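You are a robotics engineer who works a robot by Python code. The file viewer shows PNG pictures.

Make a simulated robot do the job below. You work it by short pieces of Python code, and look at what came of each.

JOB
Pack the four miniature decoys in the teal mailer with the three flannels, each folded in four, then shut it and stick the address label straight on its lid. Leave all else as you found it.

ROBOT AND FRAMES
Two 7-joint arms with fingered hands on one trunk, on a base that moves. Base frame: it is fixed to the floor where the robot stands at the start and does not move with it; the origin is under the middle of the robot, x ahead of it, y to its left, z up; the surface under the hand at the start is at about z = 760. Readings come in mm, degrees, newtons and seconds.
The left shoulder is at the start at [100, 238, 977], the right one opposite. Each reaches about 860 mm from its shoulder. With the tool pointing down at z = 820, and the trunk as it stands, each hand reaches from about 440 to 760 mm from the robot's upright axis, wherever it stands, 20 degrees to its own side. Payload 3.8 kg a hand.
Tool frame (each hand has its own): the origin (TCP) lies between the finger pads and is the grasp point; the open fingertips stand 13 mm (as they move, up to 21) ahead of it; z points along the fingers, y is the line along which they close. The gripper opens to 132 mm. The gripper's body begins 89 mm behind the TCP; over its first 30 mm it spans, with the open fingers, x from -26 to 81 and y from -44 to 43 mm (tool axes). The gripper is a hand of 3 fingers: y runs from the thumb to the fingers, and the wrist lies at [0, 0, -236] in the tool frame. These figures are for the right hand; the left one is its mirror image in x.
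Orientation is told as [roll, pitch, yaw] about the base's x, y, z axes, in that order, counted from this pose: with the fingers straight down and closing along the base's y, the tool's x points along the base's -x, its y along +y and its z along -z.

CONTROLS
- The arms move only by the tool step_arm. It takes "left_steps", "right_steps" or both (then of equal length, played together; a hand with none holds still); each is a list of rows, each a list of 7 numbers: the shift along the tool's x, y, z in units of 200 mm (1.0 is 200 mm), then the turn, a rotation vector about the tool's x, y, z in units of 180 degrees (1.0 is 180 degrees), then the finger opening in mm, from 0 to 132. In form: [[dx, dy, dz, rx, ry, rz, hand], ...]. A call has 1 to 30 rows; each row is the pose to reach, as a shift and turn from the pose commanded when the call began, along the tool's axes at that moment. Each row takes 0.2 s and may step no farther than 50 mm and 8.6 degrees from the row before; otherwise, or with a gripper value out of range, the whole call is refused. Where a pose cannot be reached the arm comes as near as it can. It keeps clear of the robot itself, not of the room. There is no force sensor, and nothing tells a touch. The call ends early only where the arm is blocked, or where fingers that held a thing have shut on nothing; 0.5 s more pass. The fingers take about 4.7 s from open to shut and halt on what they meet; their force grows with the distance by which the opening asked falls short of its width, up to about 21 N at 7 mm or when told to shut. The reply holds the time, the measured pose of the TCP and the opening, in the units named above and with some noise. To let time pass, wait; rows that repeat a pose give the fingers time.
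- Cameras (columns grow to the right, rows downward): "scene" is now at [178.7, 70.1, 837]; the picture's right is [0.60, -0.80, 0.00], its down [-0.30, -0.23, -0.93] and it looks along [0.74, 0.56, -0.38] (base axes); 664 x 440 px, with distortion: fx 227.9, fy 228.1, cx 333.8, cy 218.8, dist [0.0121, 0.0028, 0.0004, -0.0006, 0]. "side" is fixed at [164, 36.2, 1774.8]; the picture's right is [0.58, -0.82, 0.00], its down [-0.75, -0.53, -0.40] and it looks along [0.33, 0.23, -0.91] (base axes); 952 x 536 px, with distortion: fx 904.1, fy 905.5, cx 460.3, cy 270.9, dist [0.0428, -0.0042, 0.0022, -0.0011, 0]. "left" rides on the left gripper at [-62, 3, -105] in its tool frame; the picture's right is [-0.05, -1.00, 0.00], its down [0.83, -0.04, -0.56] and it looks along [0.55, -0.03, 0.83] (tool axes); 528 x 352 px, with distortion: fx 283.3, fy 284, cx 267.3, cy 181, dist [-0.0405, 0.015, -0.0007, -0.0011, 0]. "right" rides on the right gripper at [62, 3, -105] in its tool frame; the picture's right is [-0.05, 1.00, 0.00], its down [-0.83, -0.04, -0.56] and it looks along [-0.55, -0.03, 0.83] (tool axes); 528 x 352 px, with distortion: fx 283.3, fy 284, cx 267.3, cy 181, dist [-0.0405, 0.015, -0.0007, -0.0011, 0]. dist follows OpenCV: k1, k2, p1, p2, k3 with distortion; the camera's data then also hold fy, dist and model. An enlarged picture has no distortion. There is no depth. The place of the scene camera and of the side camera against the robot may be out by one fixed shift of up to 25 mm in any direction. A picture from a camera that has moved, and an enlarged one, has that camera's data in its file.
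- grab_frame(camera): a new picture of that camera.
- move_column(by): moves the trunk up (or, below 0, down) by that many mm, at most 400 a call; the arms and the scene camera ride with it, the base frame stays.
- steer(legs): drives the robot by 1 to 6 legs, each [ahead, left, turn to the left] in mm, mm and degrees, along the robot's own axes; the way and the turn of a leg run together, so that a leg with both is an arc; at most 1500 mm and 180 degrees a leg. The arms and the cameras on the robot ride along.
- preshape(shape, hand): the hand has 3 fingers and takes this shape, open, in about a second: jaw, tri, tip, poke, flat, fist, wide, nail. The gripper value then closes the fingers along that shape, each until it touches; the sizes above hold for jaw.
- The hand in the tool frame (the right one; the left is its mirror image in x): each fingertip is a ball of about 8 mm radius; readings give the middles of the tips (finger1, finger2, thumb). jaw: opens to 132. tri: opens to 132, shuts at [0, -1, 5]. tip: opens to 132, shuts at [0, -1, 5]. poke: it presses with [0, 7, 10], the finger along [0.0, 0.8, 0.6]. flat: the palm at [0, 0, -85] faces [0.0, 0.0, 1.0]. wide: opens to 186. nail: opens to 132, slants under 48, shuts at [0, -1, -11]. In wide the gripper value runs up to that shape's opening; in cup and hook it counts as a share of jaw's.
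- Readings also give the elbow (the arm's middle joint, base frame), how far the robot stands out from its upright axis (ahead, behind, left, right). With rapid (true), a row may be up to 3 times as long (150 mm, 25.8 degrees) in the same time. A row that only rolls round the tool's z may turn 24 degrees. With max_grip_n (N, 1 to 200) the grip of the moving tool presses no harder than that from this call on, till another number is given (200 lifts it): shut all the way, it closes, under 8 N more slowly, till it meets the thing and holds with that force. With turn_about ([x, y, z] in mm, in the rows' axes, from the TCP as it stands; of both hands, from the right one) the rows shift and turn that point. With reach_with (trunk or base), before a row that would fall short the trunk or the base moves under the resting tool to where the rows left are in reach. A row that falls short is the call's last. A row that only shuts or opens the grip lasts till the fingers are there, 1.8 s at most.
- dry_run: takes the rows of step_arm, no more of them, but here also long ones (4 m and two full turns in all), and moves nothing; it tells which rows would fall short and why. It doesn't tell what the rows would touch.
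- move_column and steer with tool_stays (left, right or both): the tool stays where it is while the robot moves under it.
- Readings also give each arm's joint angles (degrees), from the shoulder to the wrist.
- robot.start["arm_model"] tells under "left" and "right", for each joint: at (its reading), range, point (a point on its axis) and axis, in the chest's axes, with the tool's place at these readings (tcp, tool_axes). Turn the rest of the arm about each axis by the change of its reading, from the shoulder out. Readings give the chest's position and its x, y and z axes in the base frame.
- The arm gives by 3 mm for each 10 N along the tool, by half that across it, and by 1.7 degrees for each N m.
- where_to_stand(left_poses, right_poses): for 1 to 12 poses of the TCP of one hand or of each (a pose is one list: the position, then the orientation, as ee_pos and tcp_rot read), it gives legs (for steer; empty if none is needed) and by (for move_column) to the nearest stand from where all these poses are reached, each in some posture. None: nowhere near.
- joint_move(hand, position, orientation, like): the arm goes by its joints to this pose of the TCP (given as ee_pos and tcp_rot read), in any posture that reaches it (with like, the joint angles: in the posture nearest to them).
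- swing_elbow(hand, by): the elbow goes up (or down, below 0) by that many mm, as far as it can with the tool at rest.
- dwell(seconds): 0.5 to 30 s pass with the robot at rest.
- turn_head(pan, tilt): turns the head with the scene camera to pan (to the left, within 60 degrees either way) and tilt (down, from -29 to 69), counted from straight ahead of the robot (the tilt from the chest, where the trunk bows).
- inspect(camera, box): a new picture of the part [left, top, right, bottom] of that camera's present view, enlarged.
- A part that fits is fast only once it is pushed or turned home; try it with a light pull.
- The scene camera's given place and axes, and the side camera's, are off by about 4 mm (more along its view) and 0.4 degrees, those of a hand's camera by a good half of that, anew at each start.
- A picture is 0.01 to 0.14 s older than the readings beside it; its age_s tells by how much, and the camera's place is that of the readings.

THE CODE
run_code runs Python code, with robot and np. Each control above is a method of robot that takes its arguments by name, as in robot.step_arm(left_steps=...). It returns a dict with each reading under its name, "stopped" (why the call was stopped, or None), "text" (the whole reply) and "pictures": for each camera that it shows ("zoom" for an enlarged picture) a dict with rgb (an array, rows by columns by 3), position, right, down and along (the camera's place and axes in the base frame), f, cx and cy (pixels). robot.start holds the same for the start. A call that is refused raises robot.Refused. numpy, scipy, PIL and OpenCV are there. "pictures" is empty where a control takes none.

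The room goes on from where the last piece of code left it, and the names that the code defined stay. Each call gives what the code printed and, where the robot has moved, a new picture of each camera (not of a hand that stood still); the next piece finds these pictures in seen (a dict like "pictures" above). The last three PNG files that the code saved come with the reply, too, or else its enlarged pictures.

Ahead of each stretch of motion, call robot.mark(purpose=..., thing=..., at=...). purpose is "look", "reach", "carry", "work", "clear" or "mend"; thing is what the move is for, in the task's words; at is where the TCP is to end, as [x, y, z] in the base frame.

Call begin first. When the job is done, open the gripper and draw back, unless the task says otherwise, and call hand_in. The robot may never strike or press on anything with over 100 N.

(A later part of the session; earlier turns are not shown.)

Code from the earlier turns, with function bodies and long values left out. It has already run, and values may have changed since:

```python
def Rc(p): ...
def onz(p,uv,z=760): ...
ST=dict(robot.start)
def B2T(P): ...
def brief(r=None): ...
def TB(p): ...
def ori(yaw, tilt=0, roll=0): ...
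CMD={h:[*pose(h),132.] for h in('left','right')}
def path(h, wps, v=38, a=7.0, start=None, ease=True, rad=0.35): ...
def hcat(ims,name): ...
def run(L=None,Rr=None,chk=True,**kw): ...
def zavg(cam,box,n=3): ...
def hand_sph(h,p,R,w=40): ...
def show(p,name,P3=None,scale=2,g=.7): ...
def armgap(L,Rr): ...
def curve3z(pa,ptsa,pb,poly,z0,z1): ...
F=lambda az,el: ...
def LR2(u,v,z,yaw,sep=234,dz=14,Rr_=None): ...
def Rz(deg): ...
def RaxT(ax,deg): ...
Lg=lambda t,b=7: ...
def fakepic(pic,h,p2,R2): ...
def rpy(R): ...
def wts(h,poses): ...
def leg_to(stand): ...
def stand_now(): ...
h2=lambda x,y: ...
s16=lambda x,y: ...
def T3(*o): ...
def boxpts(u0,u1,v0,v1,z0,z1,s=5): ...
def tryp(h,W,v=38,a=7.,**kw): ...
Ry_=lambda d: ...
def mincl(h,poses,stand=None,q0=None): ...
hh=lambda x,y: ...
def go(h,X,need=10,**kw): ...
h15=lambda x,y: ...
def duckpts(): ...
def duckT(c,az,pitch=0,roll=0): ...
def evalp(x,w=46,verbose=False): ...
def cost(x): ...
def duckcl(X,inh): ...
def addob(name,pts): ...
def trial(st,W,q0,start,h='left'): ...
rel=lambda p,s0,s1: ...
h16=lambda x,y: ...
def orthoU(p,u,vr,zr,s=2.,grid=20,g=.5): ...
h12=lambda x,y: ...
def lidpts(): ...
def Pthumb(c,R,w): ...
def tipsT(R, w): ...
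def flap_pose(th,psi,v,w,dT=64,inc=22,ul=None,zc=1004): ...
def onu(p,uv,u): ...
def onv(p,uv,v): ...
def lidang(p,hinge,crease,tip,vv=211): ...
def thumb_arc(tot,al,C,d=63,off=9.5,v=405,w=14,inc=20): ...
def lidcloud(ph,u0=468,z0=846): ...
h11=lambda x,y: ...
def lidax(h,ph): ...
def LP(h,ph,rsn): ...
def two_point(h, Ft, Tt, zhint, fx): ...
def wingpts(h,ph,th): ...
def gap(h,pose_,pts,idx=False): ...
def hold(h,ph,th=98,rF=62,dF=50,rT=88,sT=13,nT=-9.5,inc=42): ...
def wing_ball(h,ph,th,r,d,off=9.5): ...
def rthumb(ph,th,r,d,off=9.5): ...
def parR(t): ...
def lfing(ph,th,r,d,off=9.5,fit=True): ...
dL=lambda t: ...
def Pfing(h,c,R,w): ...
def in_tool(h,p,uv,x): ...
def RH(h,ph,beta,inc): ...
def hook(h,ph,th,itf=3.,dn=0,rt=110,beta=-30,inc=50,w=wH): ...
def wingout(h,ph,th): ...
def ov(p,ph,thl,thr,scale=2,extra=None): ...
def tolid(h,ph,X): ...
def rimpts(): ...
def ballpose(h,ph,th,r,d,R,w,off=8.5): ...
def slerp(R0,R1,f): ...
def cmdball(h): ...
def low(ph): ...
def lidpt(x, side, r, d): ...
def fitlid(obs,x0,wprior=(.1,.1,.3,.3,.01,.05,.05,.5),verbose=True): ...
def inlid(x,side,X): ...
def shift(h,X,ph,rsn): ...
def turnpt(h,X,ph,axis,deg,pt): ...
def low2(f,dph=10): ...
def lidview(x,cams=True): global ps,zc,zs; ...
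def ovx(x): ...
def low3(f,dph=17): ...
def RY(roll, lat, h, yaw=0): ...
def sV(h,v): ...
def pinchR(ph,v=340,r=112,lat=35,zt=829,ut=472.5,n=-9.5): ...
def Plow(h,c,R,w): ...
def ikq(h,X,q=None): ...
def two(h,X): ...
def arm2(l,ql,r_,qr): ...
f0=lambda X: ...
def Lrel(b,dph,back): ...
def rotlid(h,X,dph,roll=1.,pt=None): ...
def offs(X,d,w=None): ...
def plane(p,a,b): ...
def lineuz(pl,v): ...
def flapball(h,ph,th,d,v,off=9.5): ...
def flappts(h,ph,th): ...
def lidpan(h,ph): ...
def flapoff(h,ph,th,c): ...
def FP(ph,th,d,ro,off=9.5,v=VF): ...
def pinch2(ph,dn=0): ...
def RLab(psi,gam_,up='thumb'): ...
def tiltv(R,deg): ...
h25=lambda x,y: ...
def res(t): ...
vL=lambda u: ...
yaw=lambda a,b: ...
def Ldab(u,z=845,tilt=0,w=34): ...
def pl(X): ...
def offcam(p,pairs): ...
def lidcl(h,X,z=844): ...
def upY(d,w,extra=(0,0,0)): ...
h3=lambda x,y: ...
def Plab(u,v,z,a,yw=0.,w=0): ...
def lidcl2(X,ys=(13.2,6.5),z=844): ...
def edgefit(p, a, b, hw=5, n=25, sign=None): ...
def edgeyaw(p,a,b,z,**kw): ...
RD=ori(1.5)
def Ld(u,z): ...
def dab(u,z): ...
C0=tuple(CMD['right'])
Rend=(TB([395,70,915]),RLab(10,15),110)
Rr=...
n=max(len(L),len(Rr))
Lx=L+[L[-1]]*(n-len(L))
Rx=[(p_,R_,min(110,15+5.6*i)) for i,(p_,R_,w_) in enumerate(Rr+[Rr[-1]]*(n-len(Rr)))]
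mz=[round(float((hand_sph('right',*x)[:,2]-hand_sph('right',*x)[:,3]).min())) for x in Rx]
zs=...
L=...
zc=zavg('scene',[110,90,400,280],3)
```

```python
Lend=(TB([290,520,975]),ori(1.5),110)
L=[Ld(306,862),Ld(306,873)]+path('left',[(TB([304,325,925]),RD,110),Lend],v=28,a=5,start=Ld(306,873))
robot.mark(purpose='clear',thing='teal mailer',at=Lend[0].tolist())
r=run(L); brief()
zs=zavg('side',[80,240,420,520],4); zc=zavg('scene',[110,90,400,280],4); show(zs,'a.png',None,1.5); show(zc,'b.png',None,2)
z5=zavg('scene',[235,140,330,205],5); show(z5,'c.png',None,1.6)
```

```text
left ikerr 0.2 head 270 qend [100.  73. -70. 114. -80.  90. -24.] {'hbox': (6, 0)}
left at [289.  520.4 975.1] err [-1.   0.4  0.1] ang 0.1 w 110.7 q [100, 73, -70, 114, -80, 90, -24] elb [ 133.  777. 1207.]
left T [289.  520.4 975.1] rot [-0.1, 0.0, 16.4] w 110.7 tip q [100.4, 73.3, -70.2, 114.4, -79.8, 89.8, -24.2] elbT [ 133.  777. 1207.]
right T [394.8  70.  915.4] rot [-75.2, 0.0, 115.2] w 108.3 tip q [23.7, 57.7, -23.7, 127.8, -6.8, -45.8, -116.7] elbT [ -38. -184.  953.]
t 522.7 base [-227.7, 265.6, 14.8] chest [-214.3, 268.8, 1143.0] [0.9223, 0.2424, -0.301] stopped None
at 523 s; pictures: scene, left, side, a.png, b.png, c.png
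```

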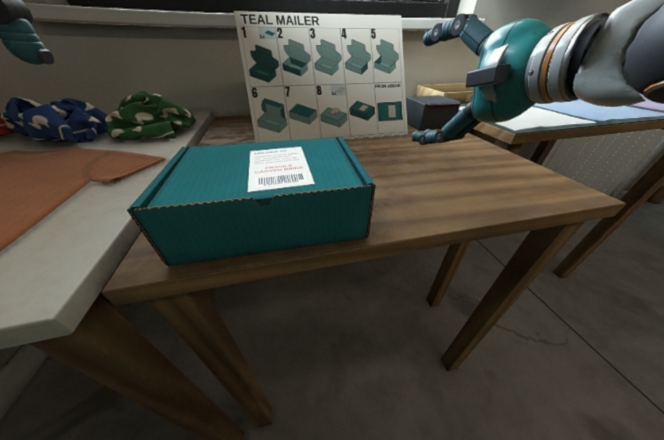

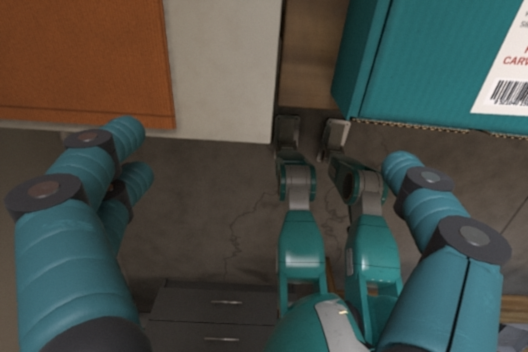

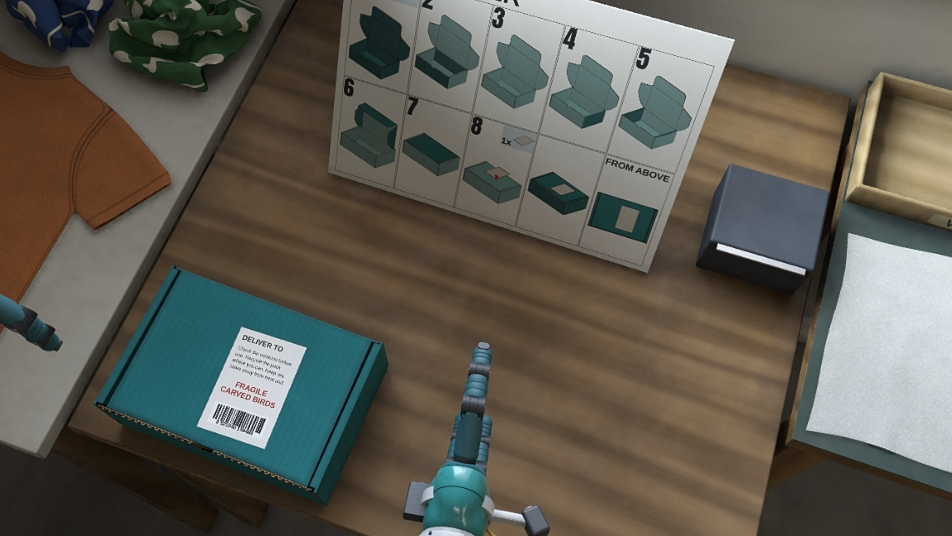

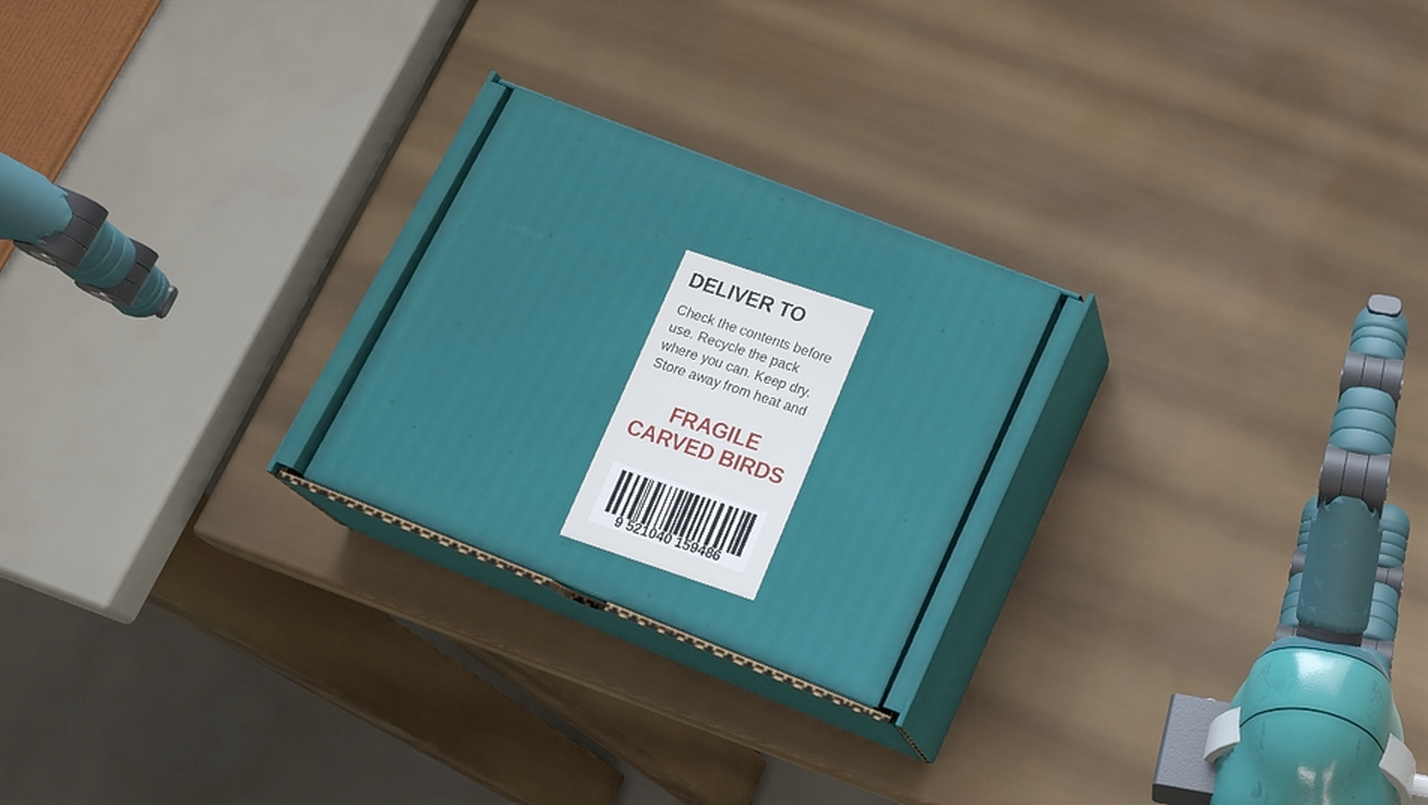

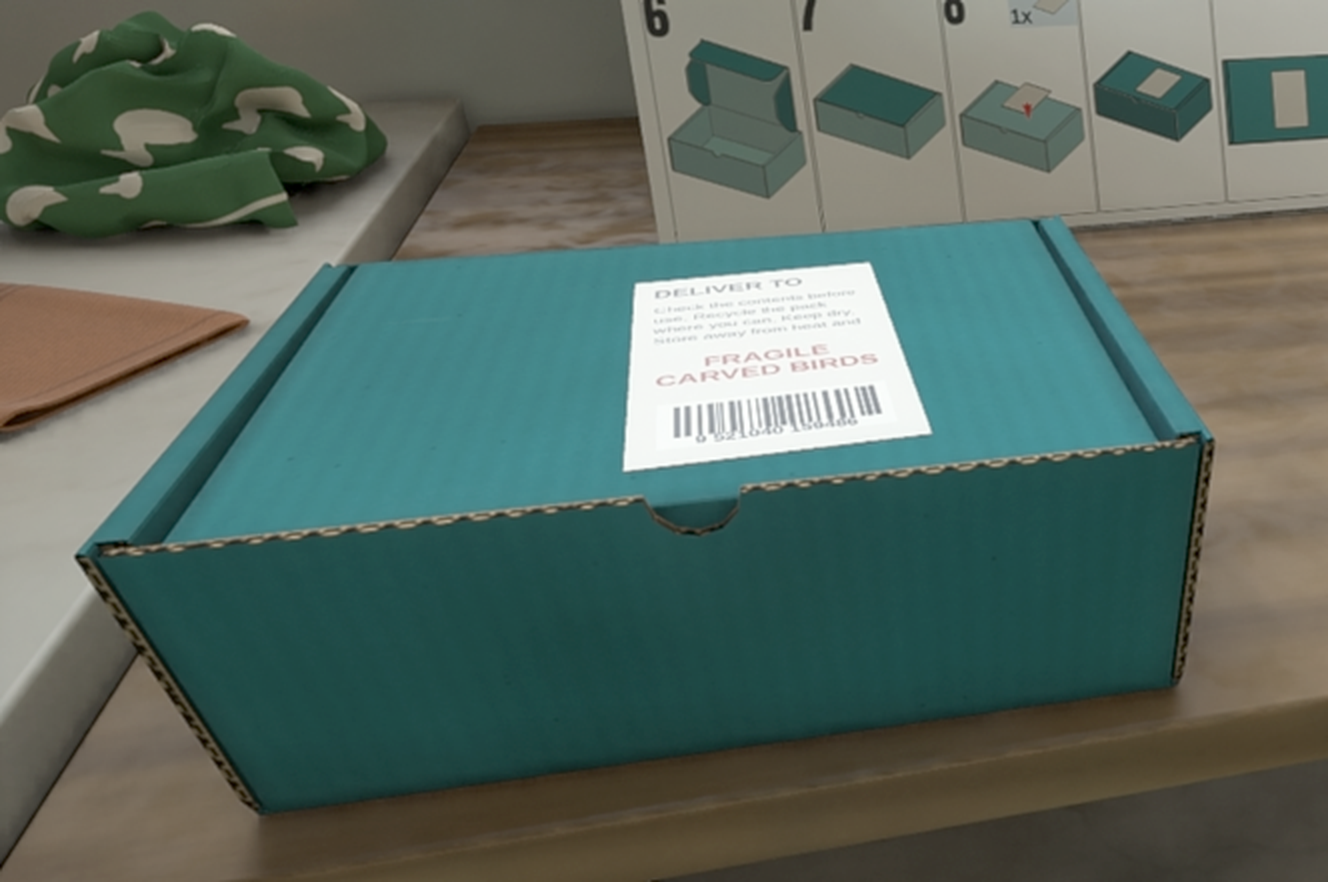

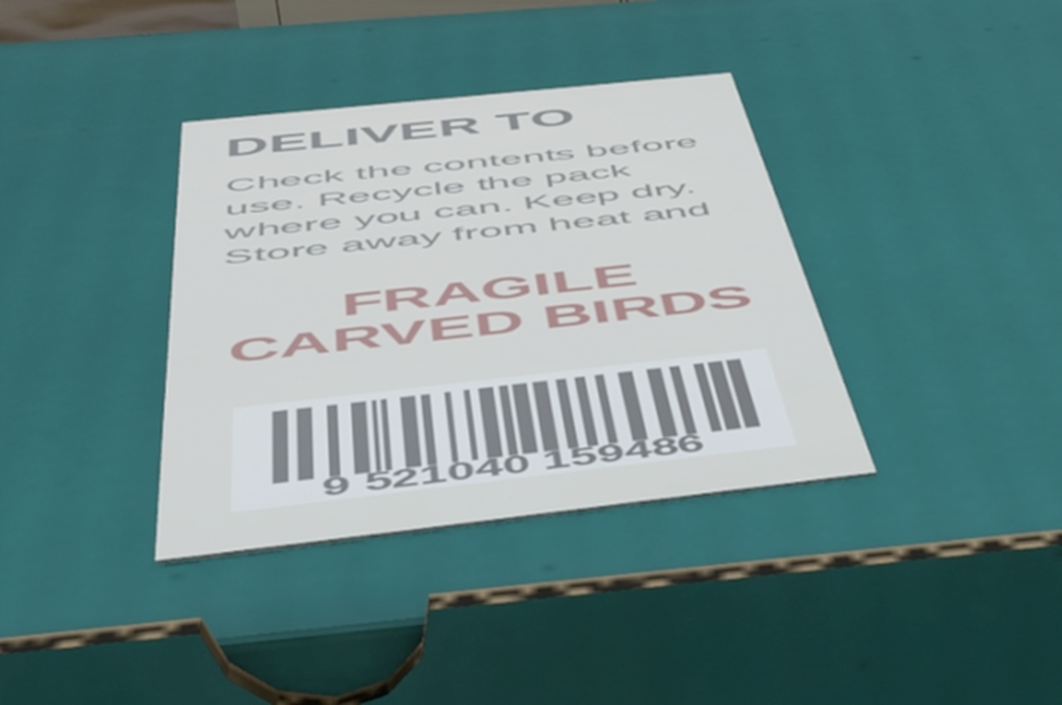

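```python
z6=zavg('scene',[240,168,325,200],8); show(z6,'a.png',None,2.2,g=.6)
z7=zavg('left',[440,40,528,125],6); z8=zavg('right',[305,270,385,352],8); hcat([show(z7,None,None,1.5),show(z8,None,None,1.5)],'b.png')
print('label',edgeyaw(zs,h15(692,252),h15(868,308),842.5,hw=3)[0],edgeyaw(zs,h15(870,315),h15(756,594),842,hw=3)[0],edgeyaw(zs,h15(683,257),h15(563,529),842,hw=3)[0],edgeyaw(zs,h15(567,537),h15(748,597),841.5,hw=3)[0])
print('lid back',edgeyaw(zs,h15(530,92),h15(1050,286),843,hw=3))
cs=[B2T(onz(zs,h15(*p_),z_)).round(0) for p_,z_ in(((686,250),842.5),((873,310),842.5),((754,600),841),((560,534),841),((513,87),843),((1061,293),843),((880,707),840),((305,476),840))]; print(cs)
```

```text
label 1.84 2.29 2.41 1.93
lid back (-0.99, array([435.1, 318.5]), 0.43)
[array([399., 344., 842.]), array([402., 268., 842.]), array([288., 264., 841.]), array([285., 340., 841.]), array([436., 436., 843.]), array([432., 205., 843.]), array([269., 206., 840.]), array([272., 437., 840.])]
at 523 s; pictures: a.png, b.png
```

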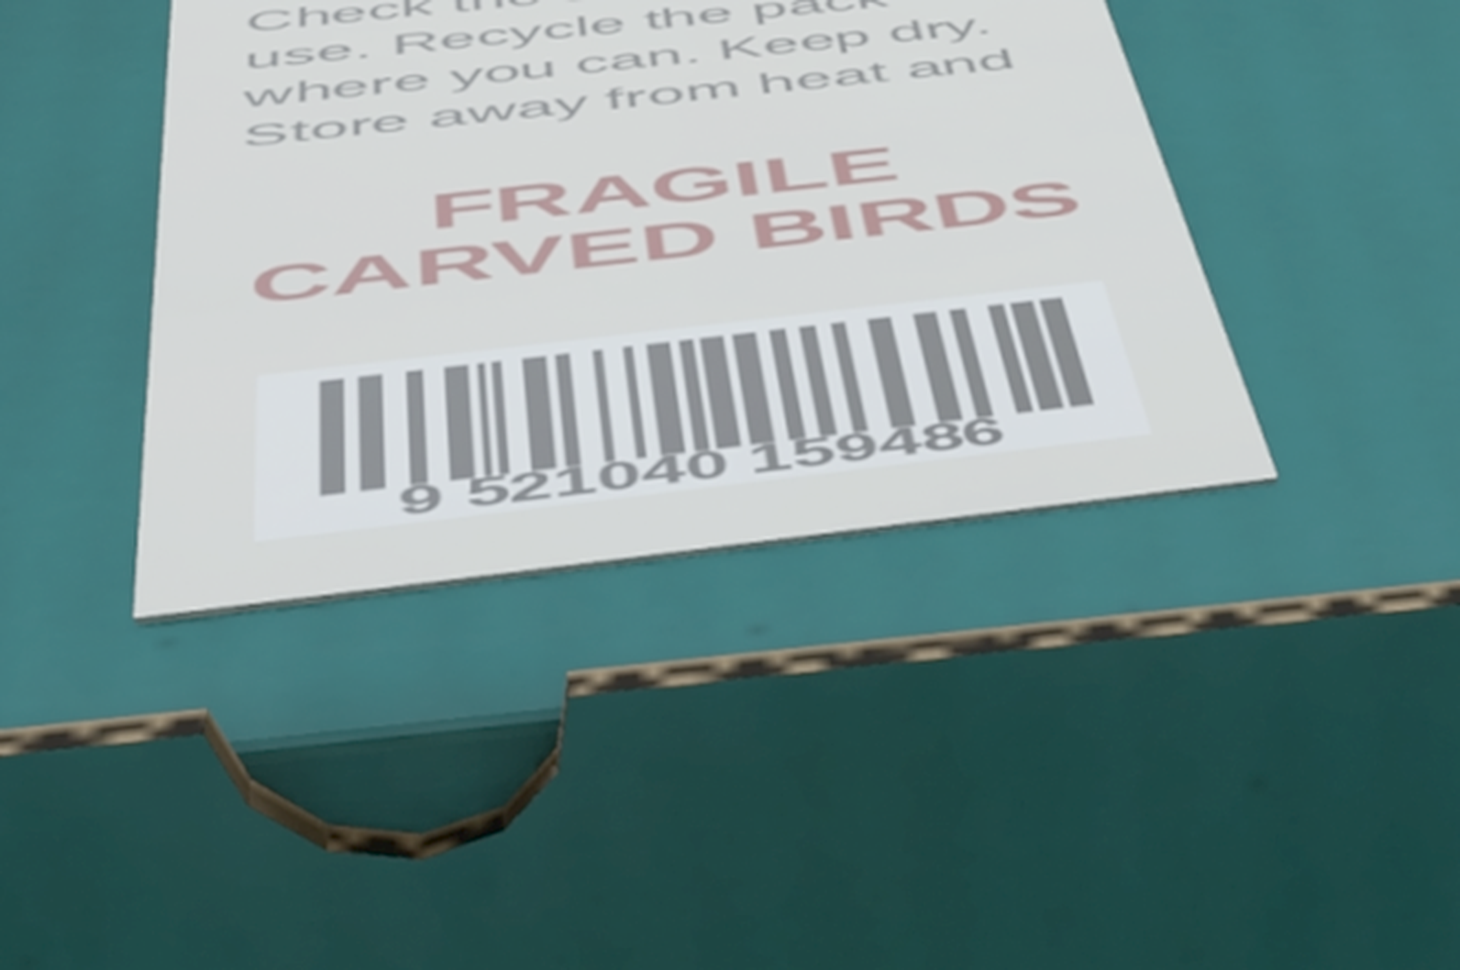

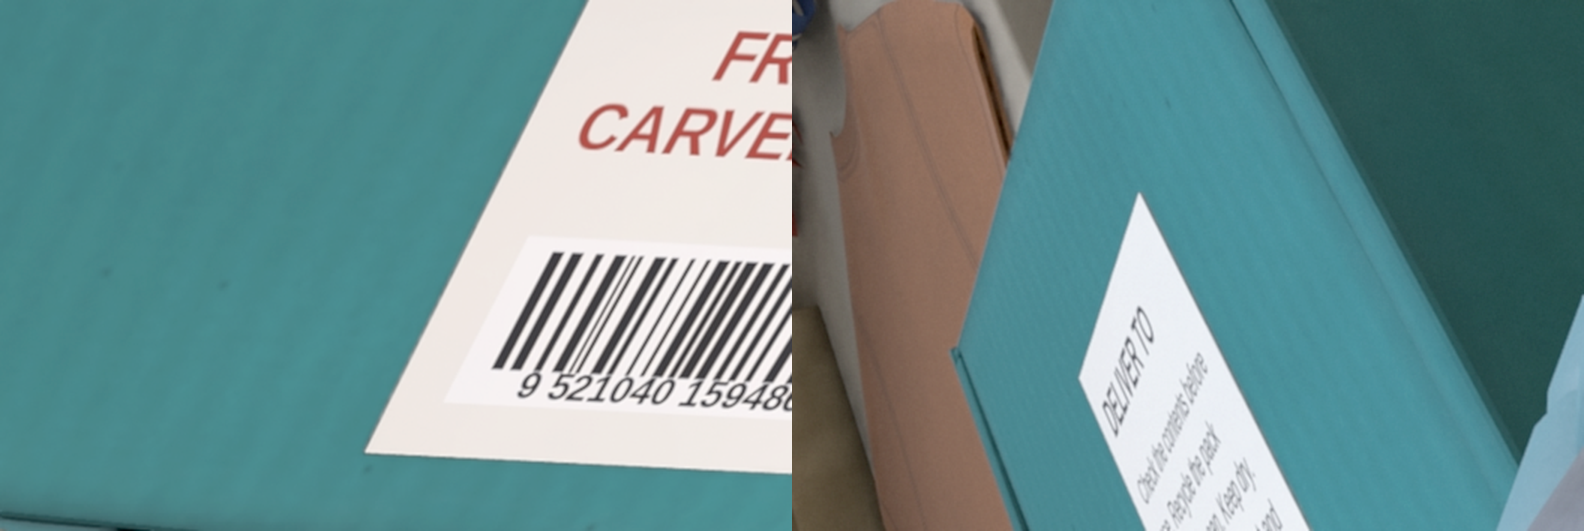

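Request:
hand_in()

```text
Handed in.
```

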